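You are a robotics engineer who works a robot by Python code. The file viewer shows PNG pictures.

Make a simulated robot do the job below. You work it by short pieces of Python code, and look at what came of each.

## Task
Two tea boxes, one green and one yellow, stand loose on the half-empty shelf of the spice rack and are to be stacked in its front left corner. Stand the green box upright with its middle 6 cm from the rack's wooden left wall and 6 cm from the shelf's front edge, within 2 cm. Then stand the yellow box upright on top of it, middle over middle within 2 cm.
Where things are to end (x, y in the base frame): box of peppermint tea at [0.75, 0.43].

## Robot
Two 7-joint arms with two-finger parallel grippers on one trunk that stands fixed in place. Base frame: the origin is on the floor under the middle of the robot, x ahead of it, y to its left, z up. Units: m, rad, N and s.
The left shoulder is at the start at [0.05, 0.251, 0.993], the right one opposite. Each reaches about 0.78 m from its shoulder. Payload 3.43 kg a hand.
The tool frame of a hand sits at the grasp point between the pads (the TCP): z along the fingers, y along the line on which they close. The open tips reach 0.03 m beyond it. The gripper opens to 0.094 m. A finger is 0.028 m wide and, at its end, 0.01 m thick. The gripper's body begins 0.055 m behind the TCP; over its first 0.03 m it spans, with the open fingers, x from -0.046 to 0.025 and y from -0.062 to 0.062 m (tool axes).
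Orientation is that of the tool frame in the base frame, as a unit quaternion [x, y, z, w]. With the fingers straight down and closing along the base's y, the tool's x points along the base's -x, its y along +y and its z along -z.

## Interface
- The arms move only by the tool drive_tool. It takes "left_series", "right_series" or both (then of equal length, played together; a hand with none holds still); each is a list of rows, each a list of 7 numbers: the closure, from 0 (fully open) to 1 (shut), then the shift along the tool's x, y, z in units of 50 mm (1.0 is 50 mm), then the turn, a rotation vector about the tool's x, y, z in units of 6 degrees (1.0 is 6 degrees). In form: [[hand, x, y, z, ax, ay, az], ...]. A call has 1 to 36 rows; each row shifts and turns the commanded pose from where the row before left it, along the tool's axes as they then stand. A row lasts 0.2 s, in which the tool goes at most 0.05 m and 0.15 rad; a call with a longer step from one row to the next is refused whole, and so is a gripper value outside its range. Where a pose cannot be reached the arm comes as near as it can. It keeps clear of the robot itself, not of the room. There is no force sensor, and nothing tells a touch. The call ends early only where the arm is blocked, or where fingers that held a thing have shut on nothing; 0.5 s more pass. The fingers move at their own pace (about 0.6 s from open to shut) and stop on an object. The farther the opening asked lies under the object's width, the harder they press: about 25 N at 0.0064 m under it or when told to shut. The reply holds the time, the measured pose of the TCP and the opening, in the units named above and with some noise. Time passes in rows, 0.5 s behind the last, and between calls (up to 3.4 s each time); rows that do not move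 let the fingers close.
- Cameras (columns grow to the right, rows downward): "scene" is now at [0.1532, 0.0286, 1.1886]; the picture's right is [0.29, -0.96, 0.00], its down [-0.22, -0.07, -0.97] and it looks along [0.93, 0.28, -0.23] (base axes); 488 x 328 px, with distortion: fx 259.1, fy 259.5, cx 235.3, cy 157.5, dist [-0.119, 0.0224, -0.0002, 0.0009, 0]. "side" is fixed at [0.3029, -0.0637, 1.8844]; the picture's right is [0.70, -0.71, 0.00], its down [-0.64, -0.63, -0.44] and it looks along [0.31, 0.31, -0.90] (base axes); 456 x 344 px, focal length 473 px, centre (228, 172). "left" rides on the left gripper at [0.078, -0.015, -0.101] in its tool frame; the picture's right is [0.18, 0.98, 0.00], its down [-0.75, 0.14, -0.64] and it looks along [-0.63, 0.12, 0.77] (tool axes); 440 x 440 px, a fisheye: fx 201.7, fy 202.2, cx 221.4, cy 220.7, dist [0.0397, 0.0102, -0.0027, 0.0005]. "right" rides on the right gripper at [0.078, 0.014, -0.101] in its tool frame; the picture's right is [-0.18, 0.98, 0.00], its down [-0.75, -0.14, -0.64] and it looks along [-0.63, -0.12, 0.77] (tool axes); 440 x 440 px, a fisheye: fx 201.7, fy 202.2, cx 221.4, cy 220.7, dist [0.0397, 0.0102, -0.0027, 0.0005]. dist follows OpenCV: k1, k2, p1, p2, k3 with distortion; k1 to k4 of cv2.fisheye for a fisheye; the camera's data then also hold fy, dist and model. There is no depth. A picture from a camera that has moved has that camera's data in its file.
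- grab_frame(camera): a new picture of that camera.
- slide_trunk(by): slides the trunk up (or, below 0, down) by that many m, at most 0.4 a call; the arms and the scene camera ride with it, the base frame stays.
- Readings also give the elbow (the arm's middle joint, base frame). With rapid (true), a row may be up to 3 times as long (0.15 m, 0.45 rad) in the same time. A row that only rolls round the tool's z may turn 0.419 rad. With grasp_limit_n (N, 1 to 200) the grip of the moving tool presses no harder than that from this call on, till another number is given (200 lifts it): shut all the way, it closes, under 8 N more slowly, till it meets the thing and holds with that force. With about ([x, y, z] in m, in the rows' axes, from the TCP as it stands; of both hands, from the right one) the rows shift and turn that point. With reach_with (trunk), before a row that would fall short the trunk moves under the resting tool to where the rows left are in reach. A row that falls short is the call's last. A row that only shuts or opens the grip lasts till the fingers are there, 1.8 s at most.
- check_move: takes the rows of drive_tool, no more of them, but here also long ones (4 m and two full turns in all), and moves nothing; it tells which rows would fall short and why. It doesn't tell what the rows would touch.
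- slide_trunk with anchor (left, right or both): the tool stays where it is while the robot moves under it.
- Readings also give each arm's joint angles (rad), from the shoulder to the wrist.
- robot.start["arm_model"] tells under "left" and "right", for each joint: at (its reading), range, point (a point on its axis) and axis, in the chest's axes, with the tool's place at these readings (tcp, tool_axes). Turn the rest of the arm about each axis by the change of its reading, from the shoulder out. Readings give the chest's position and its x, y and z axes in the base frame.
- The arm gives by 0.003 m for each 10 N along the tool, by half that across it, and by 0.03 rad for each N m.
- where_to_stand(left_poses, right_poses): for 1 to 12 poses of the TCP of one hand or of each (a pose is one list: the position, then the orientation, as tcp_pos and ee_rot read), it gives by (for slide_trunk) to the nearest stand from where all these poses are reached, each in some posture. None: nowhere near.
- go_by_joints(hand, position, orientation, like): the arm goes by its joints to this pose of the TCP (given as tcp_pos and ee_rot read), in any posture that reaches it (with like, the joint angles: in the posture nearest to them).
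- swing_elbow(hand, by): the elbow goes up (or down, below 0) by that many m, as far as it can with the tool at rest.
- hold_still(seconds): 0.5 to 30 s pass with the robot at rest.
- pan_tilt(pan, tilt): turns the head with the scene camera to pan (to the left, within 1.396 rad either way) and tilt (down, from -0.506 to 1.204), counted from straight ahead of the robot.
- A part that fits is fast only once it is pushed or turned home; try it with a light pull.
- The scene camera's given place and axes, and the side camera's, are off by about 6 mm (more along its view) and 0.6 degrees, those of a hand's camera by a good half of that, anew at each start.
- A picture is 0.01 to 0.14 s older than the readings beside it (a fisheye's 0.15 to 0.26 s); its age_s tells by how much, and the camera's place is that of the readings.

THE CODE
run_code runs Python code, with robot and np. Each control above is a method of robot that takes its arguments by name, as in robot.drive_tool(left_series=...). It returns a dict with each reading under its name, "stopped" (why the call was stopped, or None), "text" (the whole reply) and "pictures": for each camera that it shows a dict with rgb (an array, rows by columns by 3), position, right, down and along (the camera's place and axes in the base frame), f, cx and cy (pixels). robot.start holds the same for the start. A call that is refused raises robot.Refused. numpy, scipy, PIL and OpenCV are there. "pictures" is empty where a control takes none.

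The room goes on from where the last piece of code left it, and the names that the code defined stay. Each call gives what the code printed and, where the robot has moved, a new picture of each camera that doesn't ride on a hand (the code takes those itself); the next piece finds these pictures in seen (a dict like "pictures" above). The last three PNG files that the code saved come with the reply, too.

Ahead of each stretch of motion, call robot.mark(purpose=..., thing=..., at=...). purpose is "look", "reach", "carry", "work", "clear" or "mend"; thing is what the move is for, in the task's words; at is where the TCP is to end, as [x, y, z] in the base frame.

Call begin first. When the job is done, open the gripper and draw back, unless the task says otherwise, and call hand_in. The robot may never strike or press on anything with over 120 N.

Request:
begin()

```text
The code runs in /workdir/runs/start0.
t: 0.0
left_tcp_pos: [0.4323, 0.373, 1.1494]
left_ee_rot: [0.0, 1.0, 0.001, 0.0]
left_width: 0.0939
left_joint angles: [-0.457, 2.543, 0.73, 1.023, 2.323, -1.976, 0.194]
left_elbow: [0.1743, 0.4055, 1.2111]
right_tcp_pos: [0.3409, 0.0145, 1.1258]
right_ee_rot: [0.0, 1.0, 0.0, 0.001]
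right_width: 0.094
right_joint angles: [2.246, 0.01, -1.318, 1.18, -0.984, 2.011, -1.749]
right_elbow: [0.2794, -0.2374, 1.1803]
trunk travel left (down, up): [-0.209, 0.223]
chest position: [0.0005, -0.0011, 0.9938]
chest axes: [[1.0, -0.0002, 0.0], [0.0002, 1.0, 0.0], [0.0, 0.0, 1.0]]
head pan, tilt: [0.293, 0.232]
at 0 s; pictures: scene, side
```

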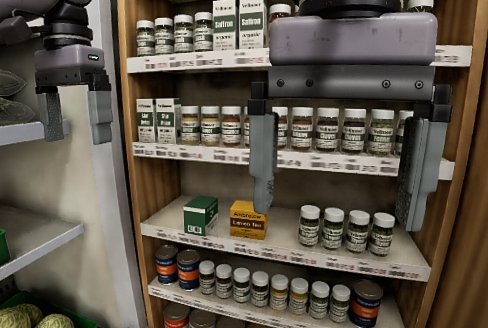

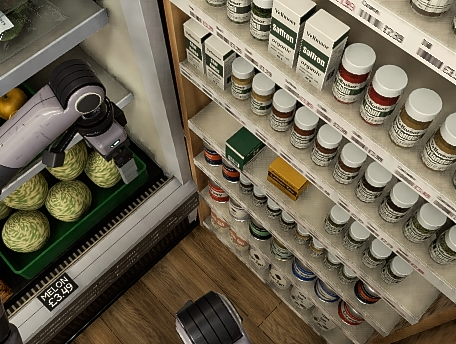

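```python
import cv2, json
from PIL import Image
from scipy.spatial.transform import Rotation as R
S=robot.start
print(S.keys())
print(S['text'])
print(S['arm_model'])
for k,p in S['pictures'].items():
    print(k,{a:b for a,b in p.items() if a!='rgb'})
def up(p,name,box=None,s=3):
    im=Image.fromarray(p['rgb'])
    if box: im=im.crop(box)
    im=im.resize((im.width*s,im.height*s),Image.BICUBIC); im.save(name)
up(S['pictures']['scene'],'a.png'); up(S['pictures']['side'],'b.png')
```

```text
dict_keys(['stopped', 'text', 't', 'left_tcp_pos', 'left_ee_rot', 'left_width', 'left_joint angles', 'left_elbow', 'right_tcp_pos', 'right_ee_rot', 'right_width', 'right_joint angles', 'right_elbow', 'trunk travel left (down, up)', 'chest position', 'chest axes', 'head pan, tilt', 'pictures', 'arm_model'])
t: 0.0
left_tcp_pos: [0.4323, 0.373, 1.1494]
left_ee_rot: [0.0, 1.0, 0.001, 0.0]
left_width: 0.0939
left_joint angles: [-0.457, 2.543, 0.73, 1.023, 2.323, -1.976, 0.194]
left_elbow: [0.1743, 0.4055, 1.2111]
right_tcp_pos: [0.3409, 0.0145, 1.1258]
right_ee_rot: [0.0, 1.0, 0.0, 0.001]
right_width: 0.094
right_joint angles: [2.246, 0.01, -1.318, 1.18, -0.984, 2.011, -1.749]
right_elbow: [0.2794, -0.2374, 1.1803]
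trunk travel left (down, up): [-0.209, 0.223]
chest position: [0.0005, -0.0011, 0.9938]
chest axes: [[1.0, -0.0002, 0.0], [0.0002, 1.0, 0.0], [0.0, 0.0, 1.0]]
head pan, tilt: [0.293, 0.232]
{'left': {'at': [-0.45693, 2.54312, 0.72937, 1.02206, 2.32338, -1.97501, 0.19303], 'range': [[-1.15192, 2.96706], [-0.40143, 2.56563], [-2.56563, 2.56563], [0.03491, 2.51327], [-2.86234, 2.86234], [-2.00713, 2.00713], [-3.00197, 3.00197]], 'point': [[0.05, 0.1867, 0.0], [0.05, 0.2511, 0.0], [0.0825, 0.3014, 0.0662], [0.1752, 0.4078, 0.2208], [0.2558, 0.4069, 0.2697], [0.4326, 0.3725, 0.3467], [0.4326, 0.3725, 0.2917]], 'axis': [[0.0, -1.0, 0.0], [0.8974, 0.0, -0.4412], [-0.3645, -0.5633, -0.7415], [0.4128, 0.616, -0.6709], [-0.9023, 0.1759, -0.3936], [-0.1913, -0.9815, -0.0002], [-0.0004, -0.0001, 1.0]], 'slides': [False, False, False, False, False, False, False], 'tcp': [0.4326, 0.3725, 0.1567], 'tool_axes': [[-1.0, -0.0006, -0.0004], [-0.0006, 1.0, 0.0001], [0.0004, 0.0001, -1.0]]}, 'right': {'at': [2.24641, 0.01065, -1.31703, 1.17949, -0.98367, 2.00992, -1.74847], 'range': [[-1.15192, 2.96706], [-0.40143, 2.56563], [-2.56563, 2.56563], [0.03491, 2.51327], [-2.86234, 2.86234], [-2.00713, 2.00713], [-3.00197, 3.00197]], 'point': [[0.05, -0.1867, 0.0], [0.05, -0.2511, 0.0], [0.1197, -0.2521, 0.0558], [0.2792, -0.2349, 0.1902], [0.3095, -0.1604, 0.2394], [0.3408, 0.014, 0.3228], [0.3408, 0.014, 0.2678]], 'axis': [[0.0, -1.0, 0.0], [0.6254, 0.0, -0.7803], [0.7802, -0.0106, 0.6254], [-0.6075, -0.2511, 0.7536], [0.1598, 0.8907, 0.4256], [-0.9843, 0.1764, 0.0004], [-0.0003, 0.0005, -1.0]], 'slides': [False, False, False, False, False, False, False], 'tcp': [0.3408, 0.0141, 0.1328], 'tool_axes': [[-1.0, -0.0004, 0.0003], [-0.0004, 1.0, 0.0005], [-0.0003, 0.0005, -1.0]]}}
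scene {'position': array([0.1532, 0.0286, 1.1886]), 'right': array([ 0.2889, -0.9574,  0.    ]), 'down': array([-0.2196, -0.0663, -0.9733]), 'along': array([ 0.9318,  0.2812, -0.2294]), 'f': 259.1, 'cx': 235.3, 'cy': 157.5, 'fy': 259.5, 'dist': array([-0.119 ,  0.0224, -0.0002,  0.0009,  0.    ]), 'model': 'radial', 'age_s': 0.079}
right {'position': array([0.2627, 0.0292, 1.2275]), 'right': array([1.844e-01, 9.828e-01, 4.000e-04]), 'down': array([ 0.7527, -0.1415,  0.6429]), 'along': array([ 0.6319, -0.1183, -0.7659]), 'f': 201.7, 'cx': 221.4, 'cy': 220.7, 'fy': 202.2, 'dist': array([ 0.0397,  0.0102, -0.0027,  0.0005]), 'model': 'fisheye', 'age_s': 0.208}
left {'position': array([0.356 , 0.3582, 1.2514]), 'right': array([-1.843e-01,  9.828e-01, -5.000e-04]), 'down': array([0.754 , 0.1417, 0.6414]), 'along': array([ 0.6306,  0.1179, -0.7671]), 'f': 201.7, 'cx': 221.4, 'cy': 220.7, 'fy': 202.2, 'dist': array([ 0.0397,  0.0102, -0.0027,  0.0005]), 'model': 'fisheye', 'age_s': 0.22}
side {'position': array([ 0.3029, -0.0637,  1.8844]), 'right': array([ 0.7045, -0.7097,  0.    ]), 'down': array([-0.636 , -0.6313, -0.4438]), 'along': array([ 0.3149,  0.3126, -0.8961]), 'f': 472.6, 'cx': 228.0, 'cy': 172.0, 'age_s': 0.088}
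at 0 s; pictures: a.png, b.png
```

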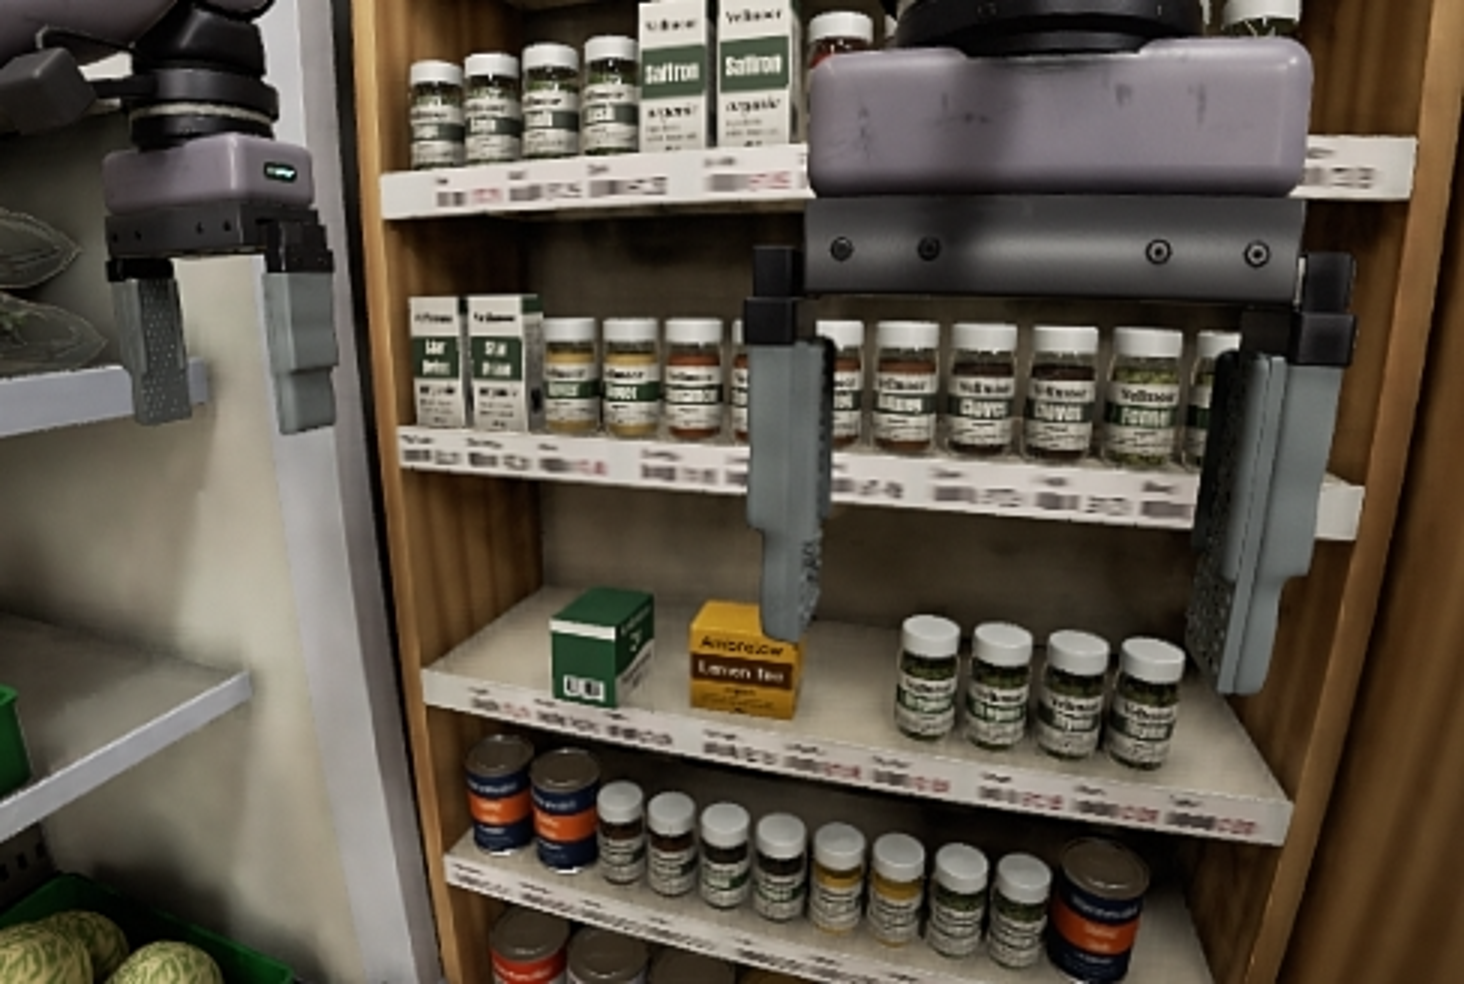

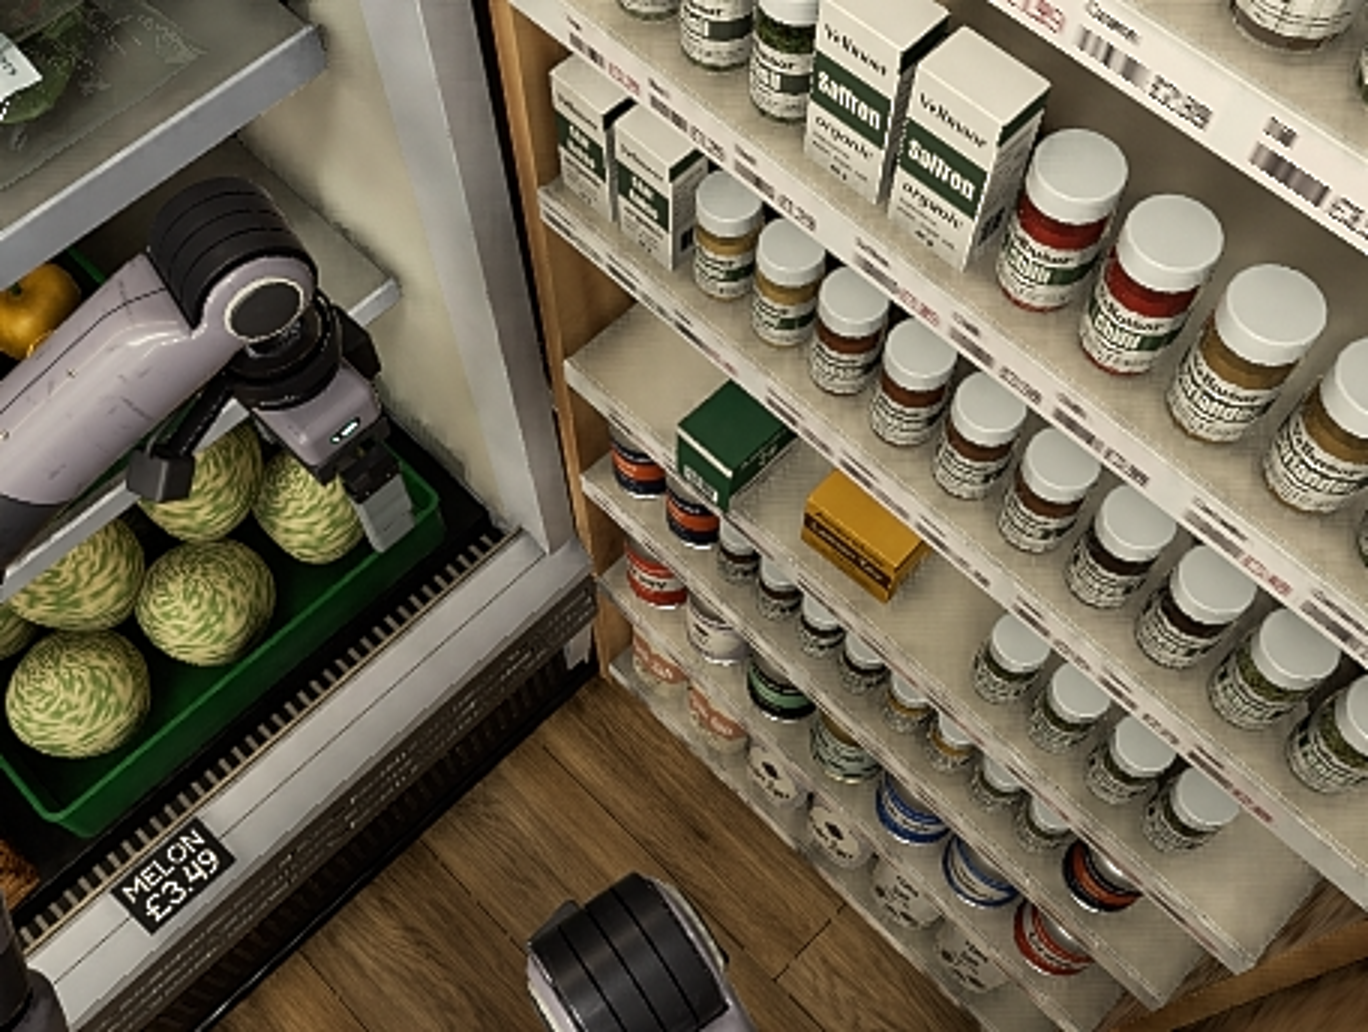

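```python
def grab(c,n=1):
    ps=[robot.grab_frame(camera=c)['pictures'][c] for _ in range(n)]
    p=dict(ps[-1]); p['rgb']=np.mean([q['rgb'].astype(float) for q in ps],0).round().astype(np.uint8); return p
P0={c:grab(c,4) for c in ['scene','side','left','right']}
up(P0['scene'],'a.png',(125,180,285,270),9); up(P0['side'],'b.png',(175,90,325,220),8)
Image.fromarray(np.hstack([P0['left']['rgb'],P0['right']['rgb']])).resize((1760,880),Image.BICUBIC).save('c.png')
```

```text
at 0 s; pictures: a.png, b.png, c.png
```

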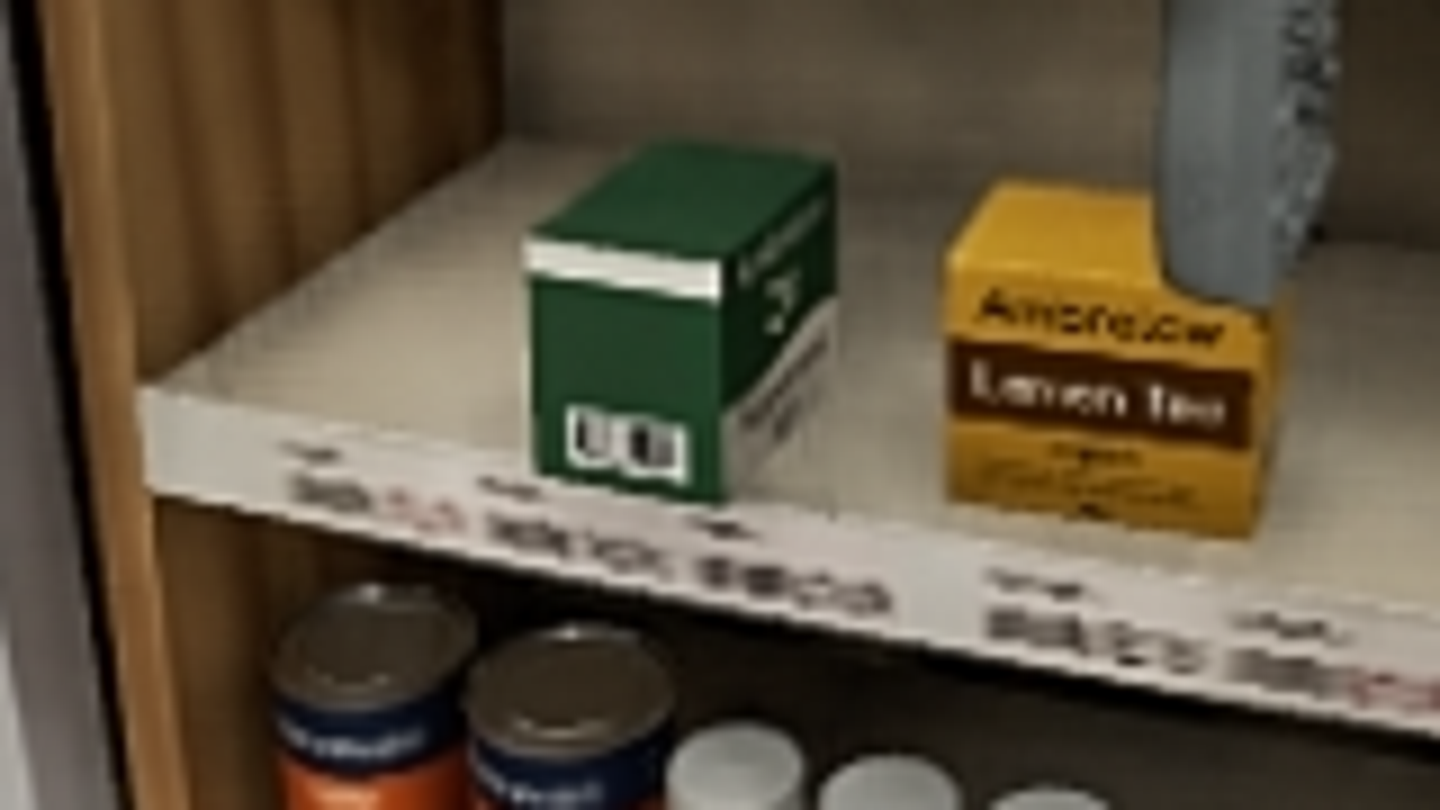

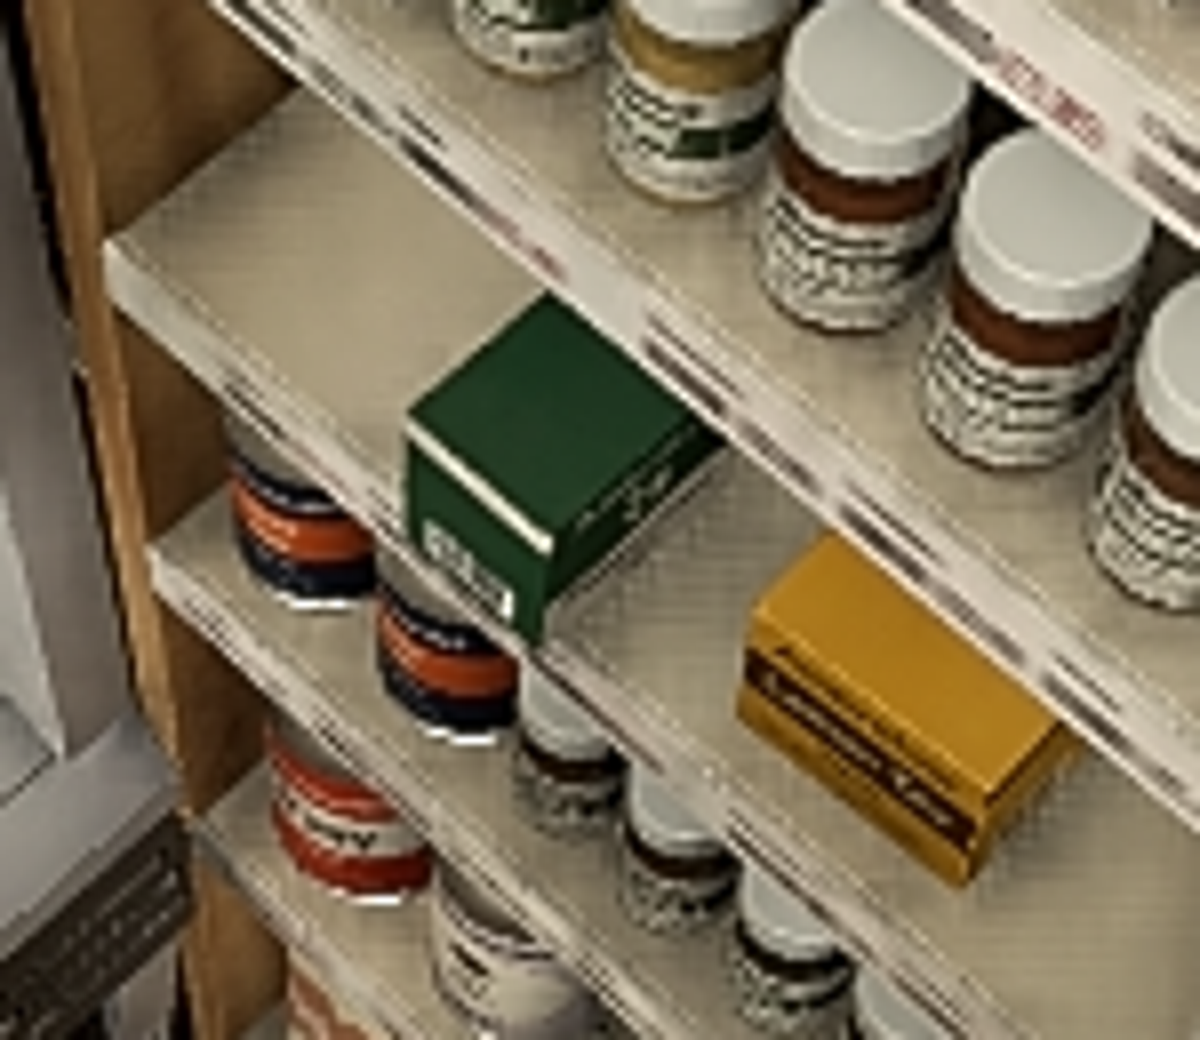

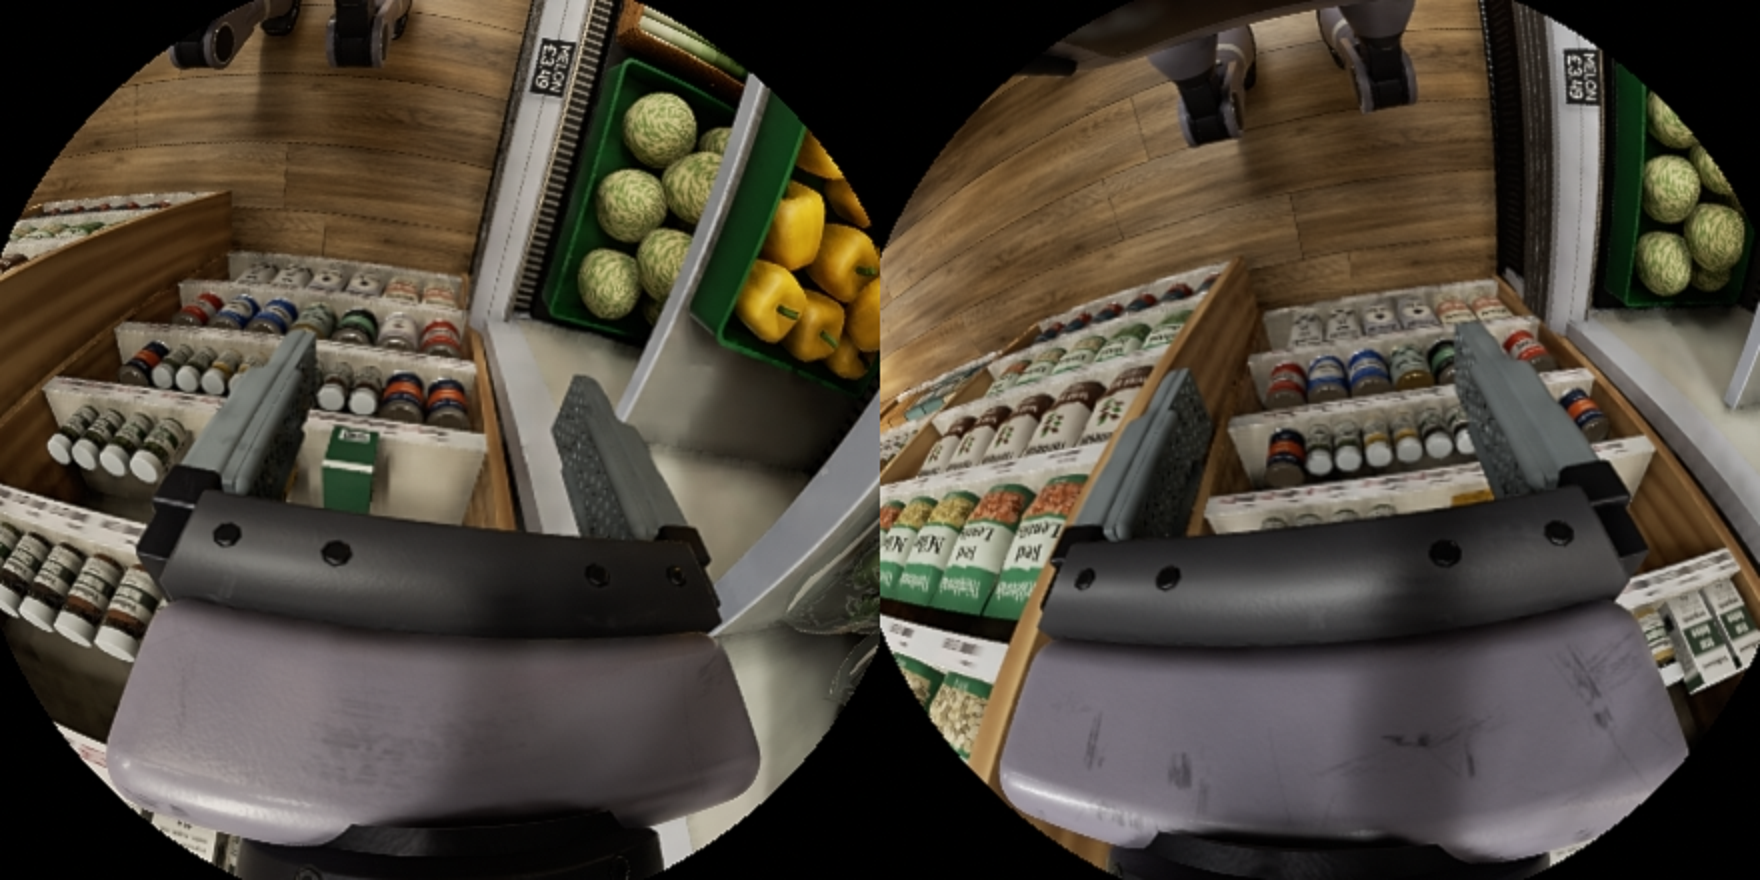

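```python
def Kof(p): return np.array([[p['f'],0,p['cx']],[0,p.get('fy',p['f']),p['cy']],[0,0,1.]])
def Rof(p):
    M=np.array([p['right'],p['down'],p['along']]).T
    u,_,vt=np.linalg.svd(M); return u@vt
def ray(p,uv):
    pt=np.array(uv,float).reshape(1,1,2); K=Kof(p)
    m=p.get('model')
    if m=='fisheye': n=cv2.fisheye.undistortPoints(pt,K,np.array(p['dist'],float))
    elif m=='radial': n=cv2.undistortPointsIter(pt,K,np.array(p['dist'],float),None,None,(3,100,1e-9))
    else: n=cv2.undistortPoints(pt,K,None)
    d=Rof(p)@np.array([*n.ravel(),1]); return np.array(p['position'],float),d/np.linalg.norm(d)
def proj(p,X):
    X=np.atleast_2d(np.array(X,float)); Xc=(X-p['position'])@Rof(p); K=Kof(p); m=p.get('model')
    if m=='fisheye': uv,_=cv2.fisheye.projectPoints(Xc.reshape(-1,1,3),np.zeros(3),np.zeros(3),K,np.array(p['dist'],float))
    else: uv,_=cv2.projectPoints(Xc.reshape(-1,1,3),np.zeros(3),np.zeros(3),K,np.array(p['dist'],float) if m=='radial' else None)
    return uv.reshape(-1,2)
def tri(*obs):
    A=np.zeros((3,3));b=np.zeros(3);rs=[ray(p,uv) for p,uv in obs]
    for o,d in rs:
        M=np.eye(3)-np.outer(d,d);A+=M;b+=M@o
    X=np.linalg.solve(A,b)
    return X,[np.linalg.norm(np.cross(X-o,d)) for o,d in rs]
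def onpl(p,uv,ax,val):
    o,d=ray(p,uv); return o+d*(val-o[ax])/d[ax]
np.set_printoptions(precision=4,suppress=True)
sc=lambda x,y:(125+x/9-.5,180+y/9-.5)
sd=lambda x,y:(175+x/8-.5,90+y/8-.5)
f3=lambda x,y:(x/3-.5,y/3-.5)
pairs={'shelfFL':(sc(140,387),sd(107,242)),'shelfFLbot':(sc(147,490),sd(110,300)),
'gTFL':(sc(526,236),sd(408,414)),'gTFR':(sc(722,260),sd(553,537)),'gBFR':(sc(724,503),sd(537,645)),'gTBR':(sc(836,158),sd(697,405)),'gTBL':(sc(655,141),sd(553,290)),
'yTFL':(sc(945,260),sd(752,612)),'yBFL':(sc(948,499),sd(738,712)),'yBFR':(sc(1256,539),sd(962,887)),'yTFR':(sc(1275,297),sd(988,800)),'yTBL':(sc(1000,180),sd(833,532)),
'upFL':(f3(397,427),f3(540,192)),'upFLbot':(f3(401,469),f3(543,218)),'shelfFR':(f3(1292,803),f3(1160,1005)),'upFR':(f3(1363,487),f3(1248,962))}
for k,(a,b) in pairs.items(): print(k,*tri((P0['scene'],a),(P0['side'],b)))
up(P0['left'],'a.png',(130,180,280,280),9)
```

```text
shelfFL [0.7029 0.4785 0.8447] [np.float64(0.0012520214849586495), np.float64(0.00125202148495874)]
shelfFLbot [0.702  0.48   0.8083] [np.float64(0.0013844994051510793), np.float64(0.0013844994051512368)]
gTFL [0.6954 0.3326 0.92  ] [np.float64(0.0012570020101320832), np.float64(0.0012570020101319657)]
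gTFR [0.6955 0.2729 0.921 ] [np.float64(0.0017632271830768148), np.float64(0.0017632271830768395)]
gBFR [0.6958 0.2761 0.8455] [np.float64(0.0025290899380883804), np.float64(0.00252908993808817)]
gTBR [0.7532 0.2656 0.9306] [np.float64(0.006143179393317963), np.float64(0.006143179393317911)]
gTBL [0.753  0.3237 0.929 ] [np.float64(0.005779699609237452), np.float64(0.005779699609237438)]
yTFL [0.719  0.2163 0.9185] [np.float64(0.0018061232994897572), np.float64(0.001806123299489898)]
yBFL [0.724  0.2181 0.8413] [np.float64(0.0023202732125414465), np.float64(0.002320273212541493)]
yBFR [0.7283 0.1301 0.8412] [np.float64(0.0034447212347940358), np.float64(0.0034447212347940783)]
yTFR [0.7217 0.1269 0.9189] [np.float64(0.004176179030790329), np.float64(0.004176179030790348)]
yTBL [0.7489 0.2114 0.9315] [np.float64(0.0038124145000454743), np.float64(0.0038124145000455398)]
upFL [0.6983 0.4747 1.0771] [np.float64(0.0008084516806156559), np.float64(0.0008084516806156967)]
upFLbot [0.7028 0.4796 1.0387] [np.float64(0.002090942382619772), np.float64(0.002090942382619944)]
shelfFR [ 0.6145 -0.2002  0.8958] [np.float64(0.002985849302926629), np.float64(0.00298584930292646)]
upFR [ 0.6023 -0.1936  1.0959] [np.float64(0.0031519809811440913), np.float64(0.0031519809811442426)]
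at 0 s; pictures: a.png
```

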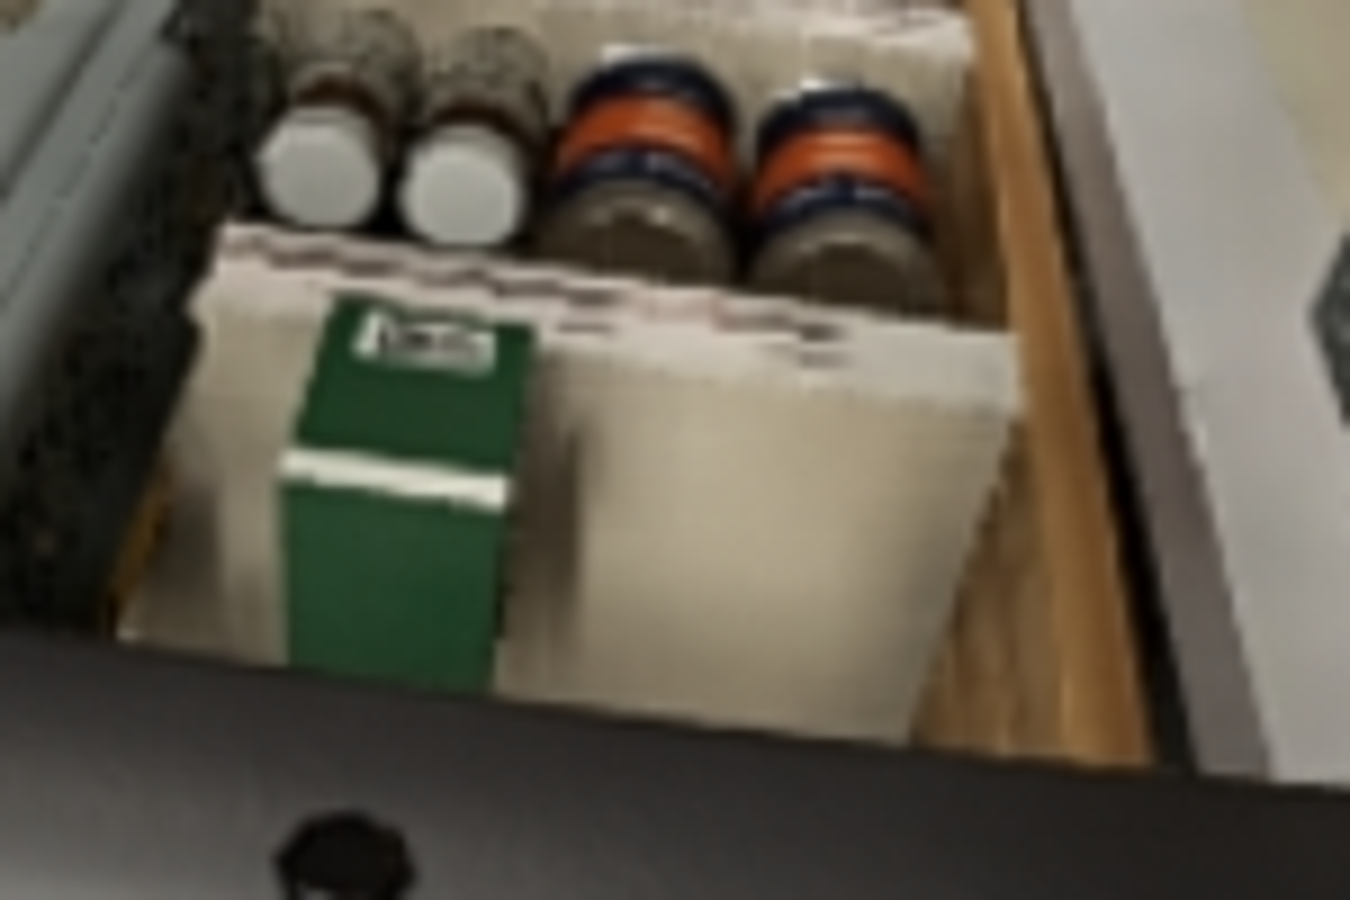

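```python
lf=lambda x,y:(130+x/9-.5,180+y/9-.5)
print(tri((P0['scene'],f3(1292,803)),(P0['side'],f3(1252,962))))
L={'shelfFL':lf(1022,415),'shelfFLbot':lf(1015,335),'gTFL':lf(505,510),'gTFR':lf(280,477),'gBFR':lf(335,293),'gBFL':lf(537,324)}
for k in L:
    if k in pairs:
        print(k,tri((P0['scene'],pairs[k][0]),(P0['left'],L[k])),tri((P0['side'],pairs[k][1]),(P0['left'],L[k])))
for k in ['gTFL','gTFR','gTBR','gTBL','yTFL','yTFR','yTBL']:
    print(k,onpl(P0['scene'],pairs[k][0],2,0.92),onpl(P0['side'],pairs[k][1],2,0.92))
up(P0['scene'],'a.png',(350,130,488,300),6); up(P0['side'],'b.png',(330,230,456,344),8); up(P0['left'],'c.png',(0,150,120,290),7)
```

```text
(array([ 0.6993, -0.2391,  0.8429]), [np.float64(0.006303827314807222), np.float64(0.006303827314807463)])
shelfFL (array([0.7025, 0.4805, 0.842 ]), [np.float64(0.0035001750510895912), np.float64(0.0035001750510897656)]) (array([0.7065, 0.4851, 0.8332]), [np.float64(0.0005274270867233362), np.float64(0.0005274270867236121)])
shelfFLbot (array([0.6997, 0.4804, 0.8069]), [np.float64(0.003557831965048575), np.float64(0.0035578319650484383)]) (array([0.705 , 0.486 , 0.7965]), [np.float64(0.0012769705232882423), np.float64(0.0012769705232880905)])
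gTFL (array([0.6966, 0.3344, 0.9166]), [np.float64(0.0030318142380408577), np.float64(0.003031814238040776)]) (array([0.6974, 0.3362, 0.9128]), [np.float64(0.0006629156457331815), np.float64(0.0006629156457332647)])
gTFR (array([0.6966, 0.2741, 0.9171]), [np.float64(0.0034810292098259705), np.float64(0.0034810292098260576)]) (array([0.697 , 0.2762, 0.9138]), [np.float64(0.001252407487690465), np.float64(0.0012524074876903938)])
gBFR (array([0.6912, 0.2739, 0.8451]), [np.float64(0.003335490968737038), np.float64(0.003335490968736916)]) (array([0.6935, 0.2771, 0.8423]), [np.float64(0.0034989126244593604), np.float64(0.003498912624459469)])
gTFL [0.6954 0.3312 0.92  ] [0.695  0.3338 0.92  ]
gTFR [0.6974 0.2719 0.92  ] [0.6955 0.2751 0.92  ]
gTBR [0.7767 0.2682 0.92  ] [0.7571 0.2756 0.92  ]
gTBL [0.773  0.3271 0.92  ] [0.7558 0.3332 0.92  ]
yTFL [0.7157 0.2133 0.92  ] [0.7181 0.2177 0.92  ]
yTFR [0.7182 0.1222 0.92  ] [0.7211 0.1309 0.92  ]
yTBL [0.7747 0.2153 0.92  ] [0.7538 0.2187 0.92  ]
at 0 s; pictures: a.png, b.png, c.png
```

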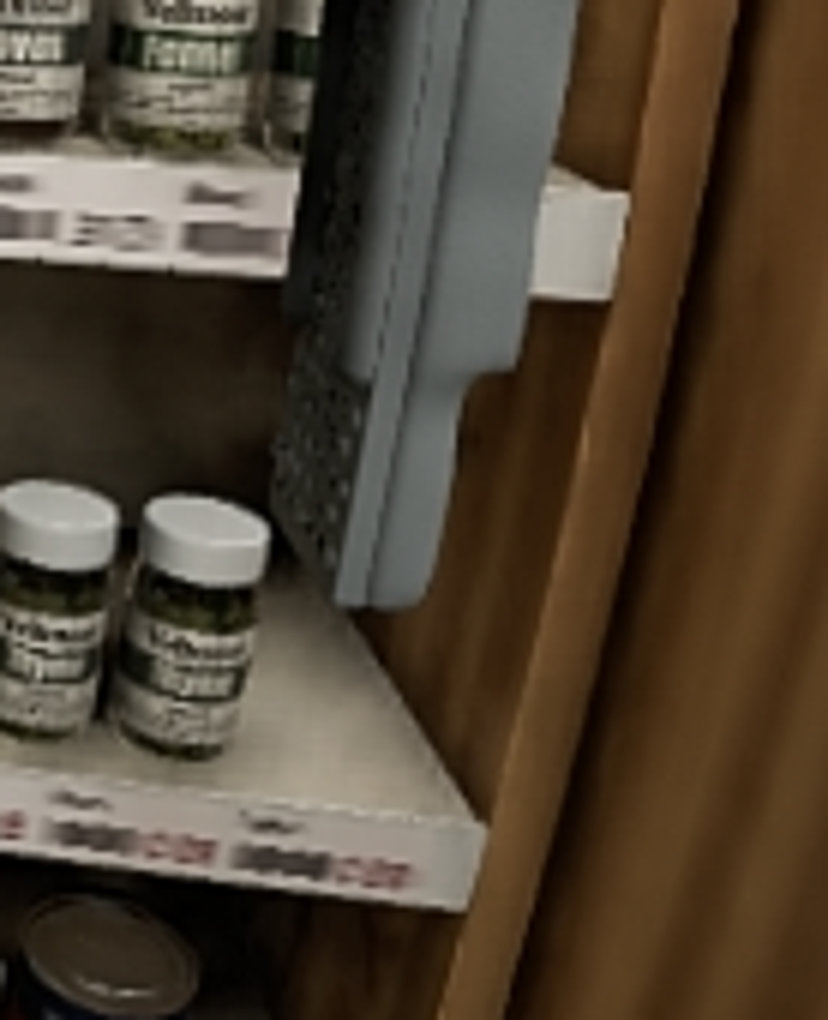

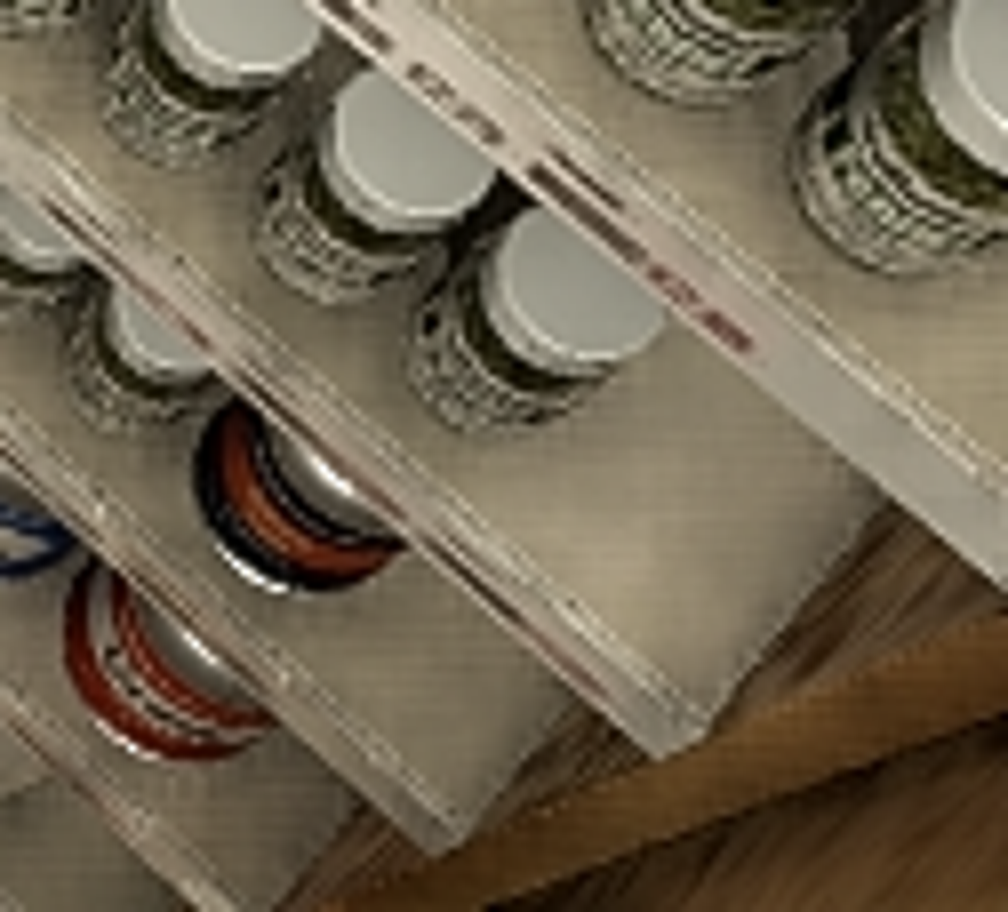

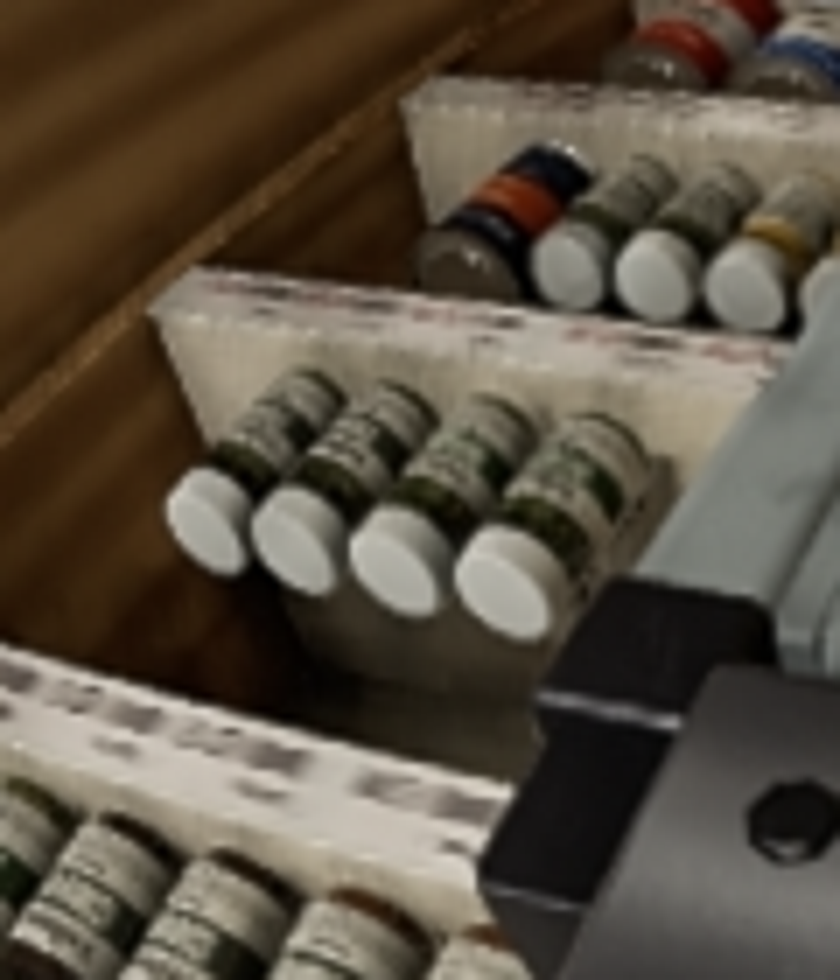

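```python
from scipy.optimize import least_squares
sc2=lambda x,y:(350+x/6-.5,130+y/6-.5); sd2=lambda x,y:(330+x/8-.5,230+y/8-.5); lf2=lambda x,y:(x/7-.5,150+y/7-.5)
rt=lambda x,y:((x-880)/2-.5,y/2-.5)
OBS=[]
for k in ['shelfFL','shelfFLbot','gTFL','gTFR','gBFR','yTFL','yBFL','yBFR','upFL','upFLbot']:
    OBS+= [('scene',P0['scene'],k,pairs[k][0]),('side',P0['side'],k,pairs[k][1])]
OBS+=[('side',P0['side'],'yTFR',pairs['yTFR'][1])]
for k in ['gTBR','gTBL','yTBL']: OBS+=[('scene',P0['scene'],k,pairs[k][0])]
OBS+=[('scene',P0['scene'],'gBFL',sc(537,473)),('scene',P0['scene'],'shelfBL',sc(503,140))]
for k in L: OBS+=[('left',P0['left'],k,L[k])]
OBS+=[('scene',P0['scene'],'shelfFR',sc2(487,825)),('scene',P0['scene'],'shelfFRbot',sc2(467,911)),('scene',P0['scene'],'upFR',sc2(630,193)),('scene',P0['scene'],'upFRbot',sc2(612,300)),
('side',P0['side'],'shelfFR',sd2(707,730)),('side',P0['side'],'shelfFRbot',sd2(660,760)),('left',P0['left'],'shelfFR',lf2(148,312)),('left',P0['left'],'shelfFRbot',lf2(193,266))]
G0=dict(sx=.70,sy=.48,sz=.843,syaw=0,sw=.72,sd=.2,lip=.036,uz=1.077,gx=.735,gy=.303,gyaw=0,gl=.085,gw=.06,gh=.075,yx=.75,yy=.172,yyaw=0,yl=.06,yw=.088,yh=.075)
def pts(g):
    o={}
    def fr(x,y,yaw): 
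        Rz=R.from_euler('z',yaw).as_matrix(); return lambda a,b,z: np.array([x,y,0])+Rz@np.array([a,b,z])
    F=fr(g['sx'],g['sy'],g['syaw'])
    for n,z in (('shelf',g['sz']),('up',g['uz'])):
        for s,b in (('FL',0),('FR',-g['sw'])):
            o[n+s]=F(0,b,z); o[n+s+'bot']=F(0,b,z-g['lip'])
    o['shelfBL']=F(g['sd'],0,g['sz'])
    for c in 'gy':
        F=fr(g[c+'x'],g[c+'y'],g[c+'yaw'])
        for t,z in (('T',g['sz']+g[c+'h']),('B',g['sz'])):
            for f,a in (('F',-1),('B',1)):
                for s,b in (('L',1),('R',-1)): o[c+t+f+s]=F(a*g[c+'l']/2,b*g[c+'w']/2,z)
    return o
def corr(p,c):
    q=dict(p); M=Rof(p); q['position']=np.array(p['position'])+M@c[:3]; M=M@R.from_rotvec(c[3:]).as_matrix()
    q['right'],q['down'],q['along']=M.T; return q
CAMS=['scene','side','left','right']
SIG={'scene':[.004,.004,.007,.007,.007,.007],'side':[.004,.004,.007,.007,.007,.007],'left':[.002,.002,.004,.004,.004,.004],'right':[.002,.002,.004,.004,.004,.004]}
def fit(OBS,G0,verbose=True):
    keys=list(G0)
    def unp(x): return dict(zip(keys,x[:len(keys)])),{c:x[len(keys)+6*i:len(keys)+6*i+6] for i,c in enumerate(CAMS)}
    def res(x):
        g,C=unp(x); P=pts(g); r=[]
        for c,p,k,uv in OBS: r+=list((proj(corr(p,C[c]),P[k])[0]-uv)/0.5)
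        for c in CAMS: r+=list(C[c]/SIG[c])
        return np.array(r)
    s=least_squares(res,np.r_[[G0[k] for k in keys],np.zeros(24)],x_scale=.01)
    g,C=unp(s.x); sd_=np.sqrt(np.diag(np.linalg.pinv(s.jac.T@s.jac)))
    if verbose:
        for k,e in zip(keys,sd_): print(k,round(g[k],4),'+-',round(e,4))
        print(C)
        for i,(c,p,k,uv) in enumerate(OBS):
            if np.abs(s.fun[2*i:2*i+2]).max()>1.6: print(c,k,s.fun[2*i:2*i+2]*.5)
    return g,C
G,C=fit(OBS,G0)
```

```text
sx 0.6925 +- 0.0047
sy 0.4788 +- 0.0032
sz 0.8499 +- 0.0051
syaw -0.0001 +- 0.0038
sw 0.7128 +- 0.0062
sd 0.23 +- 0.004
lip 0.0355 +- 0.0008
uz 1.0779 +- 0.0036
gx 0.7279 +- 0.0049
gy 0.3051 +- 0.0024
gyaw -0.009 +- 0.0133
gl 0.0821 +- 0.0026
gw 0.0586 +- 0.0009
gh 0.0738 +- 0.0011
yx 0.7443 +- 0.0053
yy 0.1774 +- 0.0026
yyaw 0.047 +- 0.0128
yl 0.0611 +- 0.0039
yw 0.0871 +- 0.0012
yh 0.0712 +- 0.0014
{'scene': array([-0.0005,  0.0023,  0.0017,  0.0051, -0.0115, -0.0034]), 'side': array([-0.0022, -0.0009, -0.0024, -0.0039, -0.0034,  0.0007]), 'left': array([-0.0006,  0.0004, -0.0004, -0.0015, -0.0012,  0.0034]), 'right': array([0., 0., 0., 0., 0., 0.])}
side upFL [-0.3355 -0.8804]
side upFLbot [0.2008 0.8075]
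at 0 s; pictures: none, as the robot has not moved
```

```python
Q0={c:corr(P0[c],C[c]) for c in CAMS}
print('prod upper top',tri((Q0['scene'],f3(203,363)),(Q0['side'],f3(313,27))))
print('prod upper bot',tri((Q0['scene'],f3(207,400)),(Q0['side'],f3(325,65))))
print('prod lower top',tri((Q0['scene'],f3(248,673)),(Q0['side'],f3(393,279))))
print('prod lower bot',tri((Q0['scene'],f3(251,697)),(Q0['side'],f3(399,298))))
l2=lambda x,y:(x/2-.5,y/2-.5)
print('base corner',tri((Q0['left'],l2(487,322)),(Q0['side'],f3(549,555))))
AM=S['arm_model']['left']; q0=np.array(AM['at']); rng=np.array(AM['range'])
def fk(q,chest=np.array(S['chest position'])):
    Rm=np.eye(3); t=np.zeros(3); P=[]
    for i in range(7):
        p=np.array(AM['point'][i]); a=np.array(AM['axis'][i]); a=a/np.linalg.norm(a)
        P.append(Rm@p+t+chest)
        Ri=R.from_rotvec(a*(q[i]-q0[i])).as_matrix()
        t=t+Rm@(p-Ri@p); Rm=Rm@Ri
    return Rm@np.array(AM['tcp'])+t+chest, Rm@np.array(AM['tool_axes']).T, np.array(P)
def ori(pitch,yaw=0,camup=True):
    M=np.array([[0,0,1.],[0,-1,0],[1,0,0]]).T if camup else np.array([[0,0,-1.],[0,1,0],[1,0,0]]).T
    return R.from_euler('z',yaw,degrees=True)*R.from_euler('y',pitch,degrees=True)*R.from_matrix(M)
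def ik(pos,rot,seed,chest=np.array(S['chest position']),w=1e-3):
    def r(q):
        p,M,_=fk(q,chest); return np.r_[p-pos,0.3*(R.from_matrix(M)*rot.inv()).as_rotvec(),w*(q-seed)]
    s=least_squares(r,np.clip(seed,rng[:,0]+.01,rng[:,1]-.01),bounds=(rng[:,0],rng[:,1])); return s.x,np.linalg.norm(s.fun[:6])
print(fk(np.zeros(7)))
rs=np.random.RandomState(0)
for cu in (True,False):
    print('camup',cu)
    for i in range(14):
        q,e=ik(np.array([.60,.305,.93]),ori(15,0,cu),rs.uniform(rng[:,0],rng[:,1]))
        if e<1e-3: print(q.round(2),fk(q)[2][3].round(3))
```

```text
prod upper top (array([0.6509, 0.6612, 1.1349]), [np.float64(0.0013118059716618787), np.float64(0.0013118059716617446)])
prod upper bot (array([0.6486, 0.658 , 1.1018]), [np.float64(0.0007064073412486877), np.float64(0.0007064073412486736)])
prod lower top (array([0.6502, 0.6607, 0.8325]), [np.float64(0.0011938630783629943), np.float64(0.0011938630783630728)])
prod lower bot (array([0.648 , 0.6583, 0.8077]), [np.float64(0.00023237977543161527), np.float64(0.00023237977543167057)])
base corner (array([0.6501, 0.498 , 0.4967]), [np.float64(0.005117903399378799), np.float64(0.005117903399378877)])
(array([0.0502, 0.2501, 0.2182]), array([[-1.    , -0.0001, -0.0001],
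       [-0.0001,  1.    , -0.    ],
       [ 0.0001, -0.    , -1.    ]]), array([[0.0505, 0.1856, 0.9938],
       [0.0505, 0.25  , 0.9938],
       [0.0505, 0.25  , 0.9045],
       [0.0705, 0.2499, 0.6962],
       [0.0505, 0.25  , 0.604 ],
       [0.0503, 0.2501, 0.4082],
       [0.0503, 0.2501, 0.3532]]))
camup True
[ 0.64  0.62 -0.3   1.91 -2.85  1.08  0.5 ] [0.213 0.418 0.808]
[ 0.72 -0.34  0.48  1.91  0.   -1.24  2.56] [0.251 0.158 0.793]
[ 1.    0.99 -0.89  1.91  0.32 -0.94 -2.13] [0.206 0.489 0.908]
[-0.75  2.46  0.37  1.91  0.07 -0.72 -0.81] [0.225 0.432 1.153]
[ 0.61  0.5  -0.19  1.91  0.26 -1.12 -2.78] [0.216 0.389 0.789]
[ 0.75  0.81 -0.53  1.91  0.31 -1.02 -2.41] [0.209 0.458 0.85 ]
[ 0.94  0.96 -0.82  1.91 -2.82  0.96  0.96] [0.206 0.485 0.897]
[ 0.62  0.57 -0.26  1.91 -2.86  1.1   0.44] [0.214 0.406 0.8  ]
[ 1.54  1.08 -1.58  1.91  0.3  -0.85 -1.77] [0.207 0.504 0.988]
[ 1.01  0.99 -0.91  1.91  0.32 -0.94 -2.12] [0.206 0.49  0.91 ]
[ 0.62  0.57 -0.26  1.91 -2.86  1.1   0.44] [0.214 0.406 0.799]
camup False
[ 0.92  0.95 -0.79  1.91  0.32 -0.96  0.94] [0.207 0.483 0.893]
[ 0.75 -0.39  0.52  1.91 -0.01 -1.24 -0.64] [0.253 0.147 0.801]
[ 0.6   0.46 -0.16  1.91  0.26 -1.13  0.32] [0.218 0.379 0.783]
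[ 1.11  1.03 -1.05  1.91 -2.82  0.92 -2.04] [0.206 0.496 0.928]
[-1.15  2.13  0.99  1.91  0.24 -0.79  1.69] [0.211 0.494 1.053]
[ 0.59  0.08  0.12  1.91  0.15 -1.21 -0.1 ] [0.232 0.277 0.759]
[ 0.79  0.85 -0.6   1.91  0.32 -1.    0.8 ] [0.208 0.467 0.862]
at 0 s; pictures: none, as the robot has not moved
```

```python
def rows_to(p0,r0,way,step=0.045,astep=0.14):
    # way: list of (pos, rot, closure, n or None)
    rows=[];p=np.array(p0,float);r=r0
    for w in way:
        p1,r1,cl=np.array(w[0],float),w[1],w[2]
        rv=(r.inv()*r1).as_rotvec()
        n=max(1,int(np.ceil(np.linalg.norm(p1-p)/step)),int(np.ceil(np.linalg.norm(rv)/astep)),w[3] if len(w)>3 else 1)
        pa,ra=p.copy(),r
        for i in range(1,n+1):
            pn=pa+(p1-pa)*i/n; rn=ra*R.from_rotvec(rv*i/n)
            rows.append([float(cl),*(r.inv().apply(pn-p)/0.05).tolist(),*((r.inv()*rn).as_rotvec()/np.radians(6)).tolist()])
            p,r=pn,rn
    return rows
pS=np.array(S['left_tcp_pos']); rS=R.from_quat(S['left_ee_rot'])
O=ori(10,0,False)
rows=rows_to(pS,rS,[([.62,.305,.91],O,0),([.72,.305,.89],O,0),([.74,.42,.89],O,0),([.62,.42,.9],O,0),([.62,.177,.9],O,0),([.74,.177,.89],O,0),([.74,.42,.96],O,0)],step=.06,astep=.2)
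print(len(rows)); print(robot.check_move(left_series=rows)['text'])
def seg_d(p,a,b):
    t=np.clip((p-a)@(b-a)/((b-a)@(b-a)),0,1); return np.linalg.norm(p-a-t*(b-a))
for cu in (False,True):
  for goal in ([.58,.305,.93],[.55,.33,.96]):
    goal=np.array(goal)
    for seed in ([0.6,0.46,-0.16,1.91,0.26,-1.13,0.32],[0.92,0.95,-0.79,1.91,0.32,-0.96,0.94],[1.54,1.08,-1.58,1.91,.3,-.85,1.37],[2.1,1.0,-2.2,1.91,.3,-.85,1.8]):
        seed=np.array(seed); 
        if cu: seed[6]-=np.pi
        q,e=ik(goal,ori(10,0,cu),seed)
        T=[fk(q0+(q-q0)*t) for t in np.linspace(0,1,41)]
        tp=np.array([t[0] for t in T]); J=np.array([t[2] for t in T])
        print(cu,goal,q.round(2),'dev',round(max(seg_d(p,pS,goal) for p in tp),3),'tcp max',tp.max(0).round(3),'minz',tp[:,2].min().round(3),'ymax',J[:,:,1].max(0)[3:].round(3))
```

```text
27
left hand would fall short: row 9, 10, 11, 19, 20, 21, 22, 23, 24, 25 (row 9: joint 1, 2 at its end (1 is at the shoulder); short by 0.021 m and 0.0 rad; another posture of the arm reaches the last pose; with reach_with the robot looks for a place from which the rows are in reach)
False [0.58  0.305 0.93 ] [ 0.49  0.46 -0.12  2.01  0.21 -1.05  0.34] dev 0.345 tcp max [0.58  0.638 1.15 ] minz 0.818 ymax [0.548 0.576 0.594 0.606]
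False [0.58  0.305 0.93 ] [ 0.82  0.99 -0.75  2.01  0.18 -0.92  1.05] dev 0.36 tcp max [0.58  0.672 1.15 ] minz 0.867 ymax [0.548 0.567 0.579 0.606]
False [0.58  0.305 0.93 ] [ 1.47  1.14 -1.56  2.01  0.11 -0.87  1.5 ] dev 0.407 tcp max [0.58  0.714 1.151] minz 0.872 ymax [0.548 0.573 0.608 0.638]
False [0.58  0.305 0.93 ] [ 2.01  1.06 -2.22  2.01  0.04 -0.85  1.84] dev 0.442 tcp max [0.583 0.73  1.153] minz 0.844 ymax [0.548 0.582 0.635 0.662]
False [0.55 0.33 0.96] [ 0.48  0.54 -0.02  2.12  0.33 -1.14  0.32] dev 0.304 tcp max [0.55  0.614 1.15 ] minz 0.857 ymax [0.548 0.569 0.575 0.586]
False [0.55 0.33 0.96] [ 0.83  1.16 -0.7   2.12  0.31 -0.92  1.06] dev 0.322 tcp max [0.55  0.651 1.15 ] minz 0.912 ymax [0.548 0.557 0.556 0.583]
False [0.55 0.33 0.96] [ 1.55  1.28 -1.55  2.12  0.23 -0.85  1.41] dev 0.381 tcp max [0.55  0.701 1.152] minz 0.909 ymax [0.548 0.566 0.593 0.624]
False [0.55 0.33 0.96] [ 2.15  1.22 -2.24  2.12  0.16 -0.81  1.68] dev 0.425 tcp max [0.553 0.724 1.156] minz 0.879 ymax [0.548 0.576 0.625 0.654]
True [0.58  0.305 0.93 ] [ 0.49  0.46 -0.12  2.01  0.21 -1.04 -2.8 ] dev 0.345 tcp max [0.58  0.638 1.15 ] minz 0.817 ymax [0.548 0.576 0.594 0.606]
True [0.58  0.305 0.93 ] [ 0.82  0.99 -0.75  2.01  0.18 -0.92 -2.09] dev 0.36 tcp max [0.58  0.672 1.15 ] minz 0.867 ymax [0.548 0.567 0.579 0.606]
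True [0.58  0.305 0.93 ] [ 1.47  1.14 -1.56  2.01  0.11 -0.87 -1.65] dev 0.407 tcp max [0.58  0.714 1.151] minz 0.872 ymax [0.548 0.573 0.608 0.638]
True [0.58  0.305 0.93 ] [ 2.01  1.06 -2.22  2.01  0.04 -0.85 -1.3 ] dev 0.442 tcp max [0.583 0.731 1.153] minz 0.844 ymax [0.548 0.582 0.635 0.662]
True [0.55 0.33 0.96] [ 0.48  0.54 -0.02  2.12  0.33 -1.14 -2.82] dev 0.304 tcp max [0.55  0.614 1.15 ] minz 0.857 ymax [0.548 0.569 0.575 0.586]
True [0.55 0.33 0.96] [ 0.83  1.16 -0.71  2.12  0.3  -0.92 -2.08] dev 0.322 tcp max [0.55  0.651 1.15 ] minz 0.912 ymax [0.548 0.557 0.556 0.583]
True [0.55 0.33 0.96] [ 1.55  1.28 -1.55  2.12  0.23 -0.85 -1.73] dev 0.381 tcp max [0.55  0.701 1.152] minz 0.909 ymax [0.548 0.566 0.593 0.624]
True [0.55 0.33 0.96] [ 2.15  1.22 -2.24  2.12  0.16 -0.81 -1.46] dev 0.425 tcp max [0.553 0.724 1.156] minz 0.879 ymax [0.548 0.576 0.625 0.654]
at 0 s; pictures: scene, side
```

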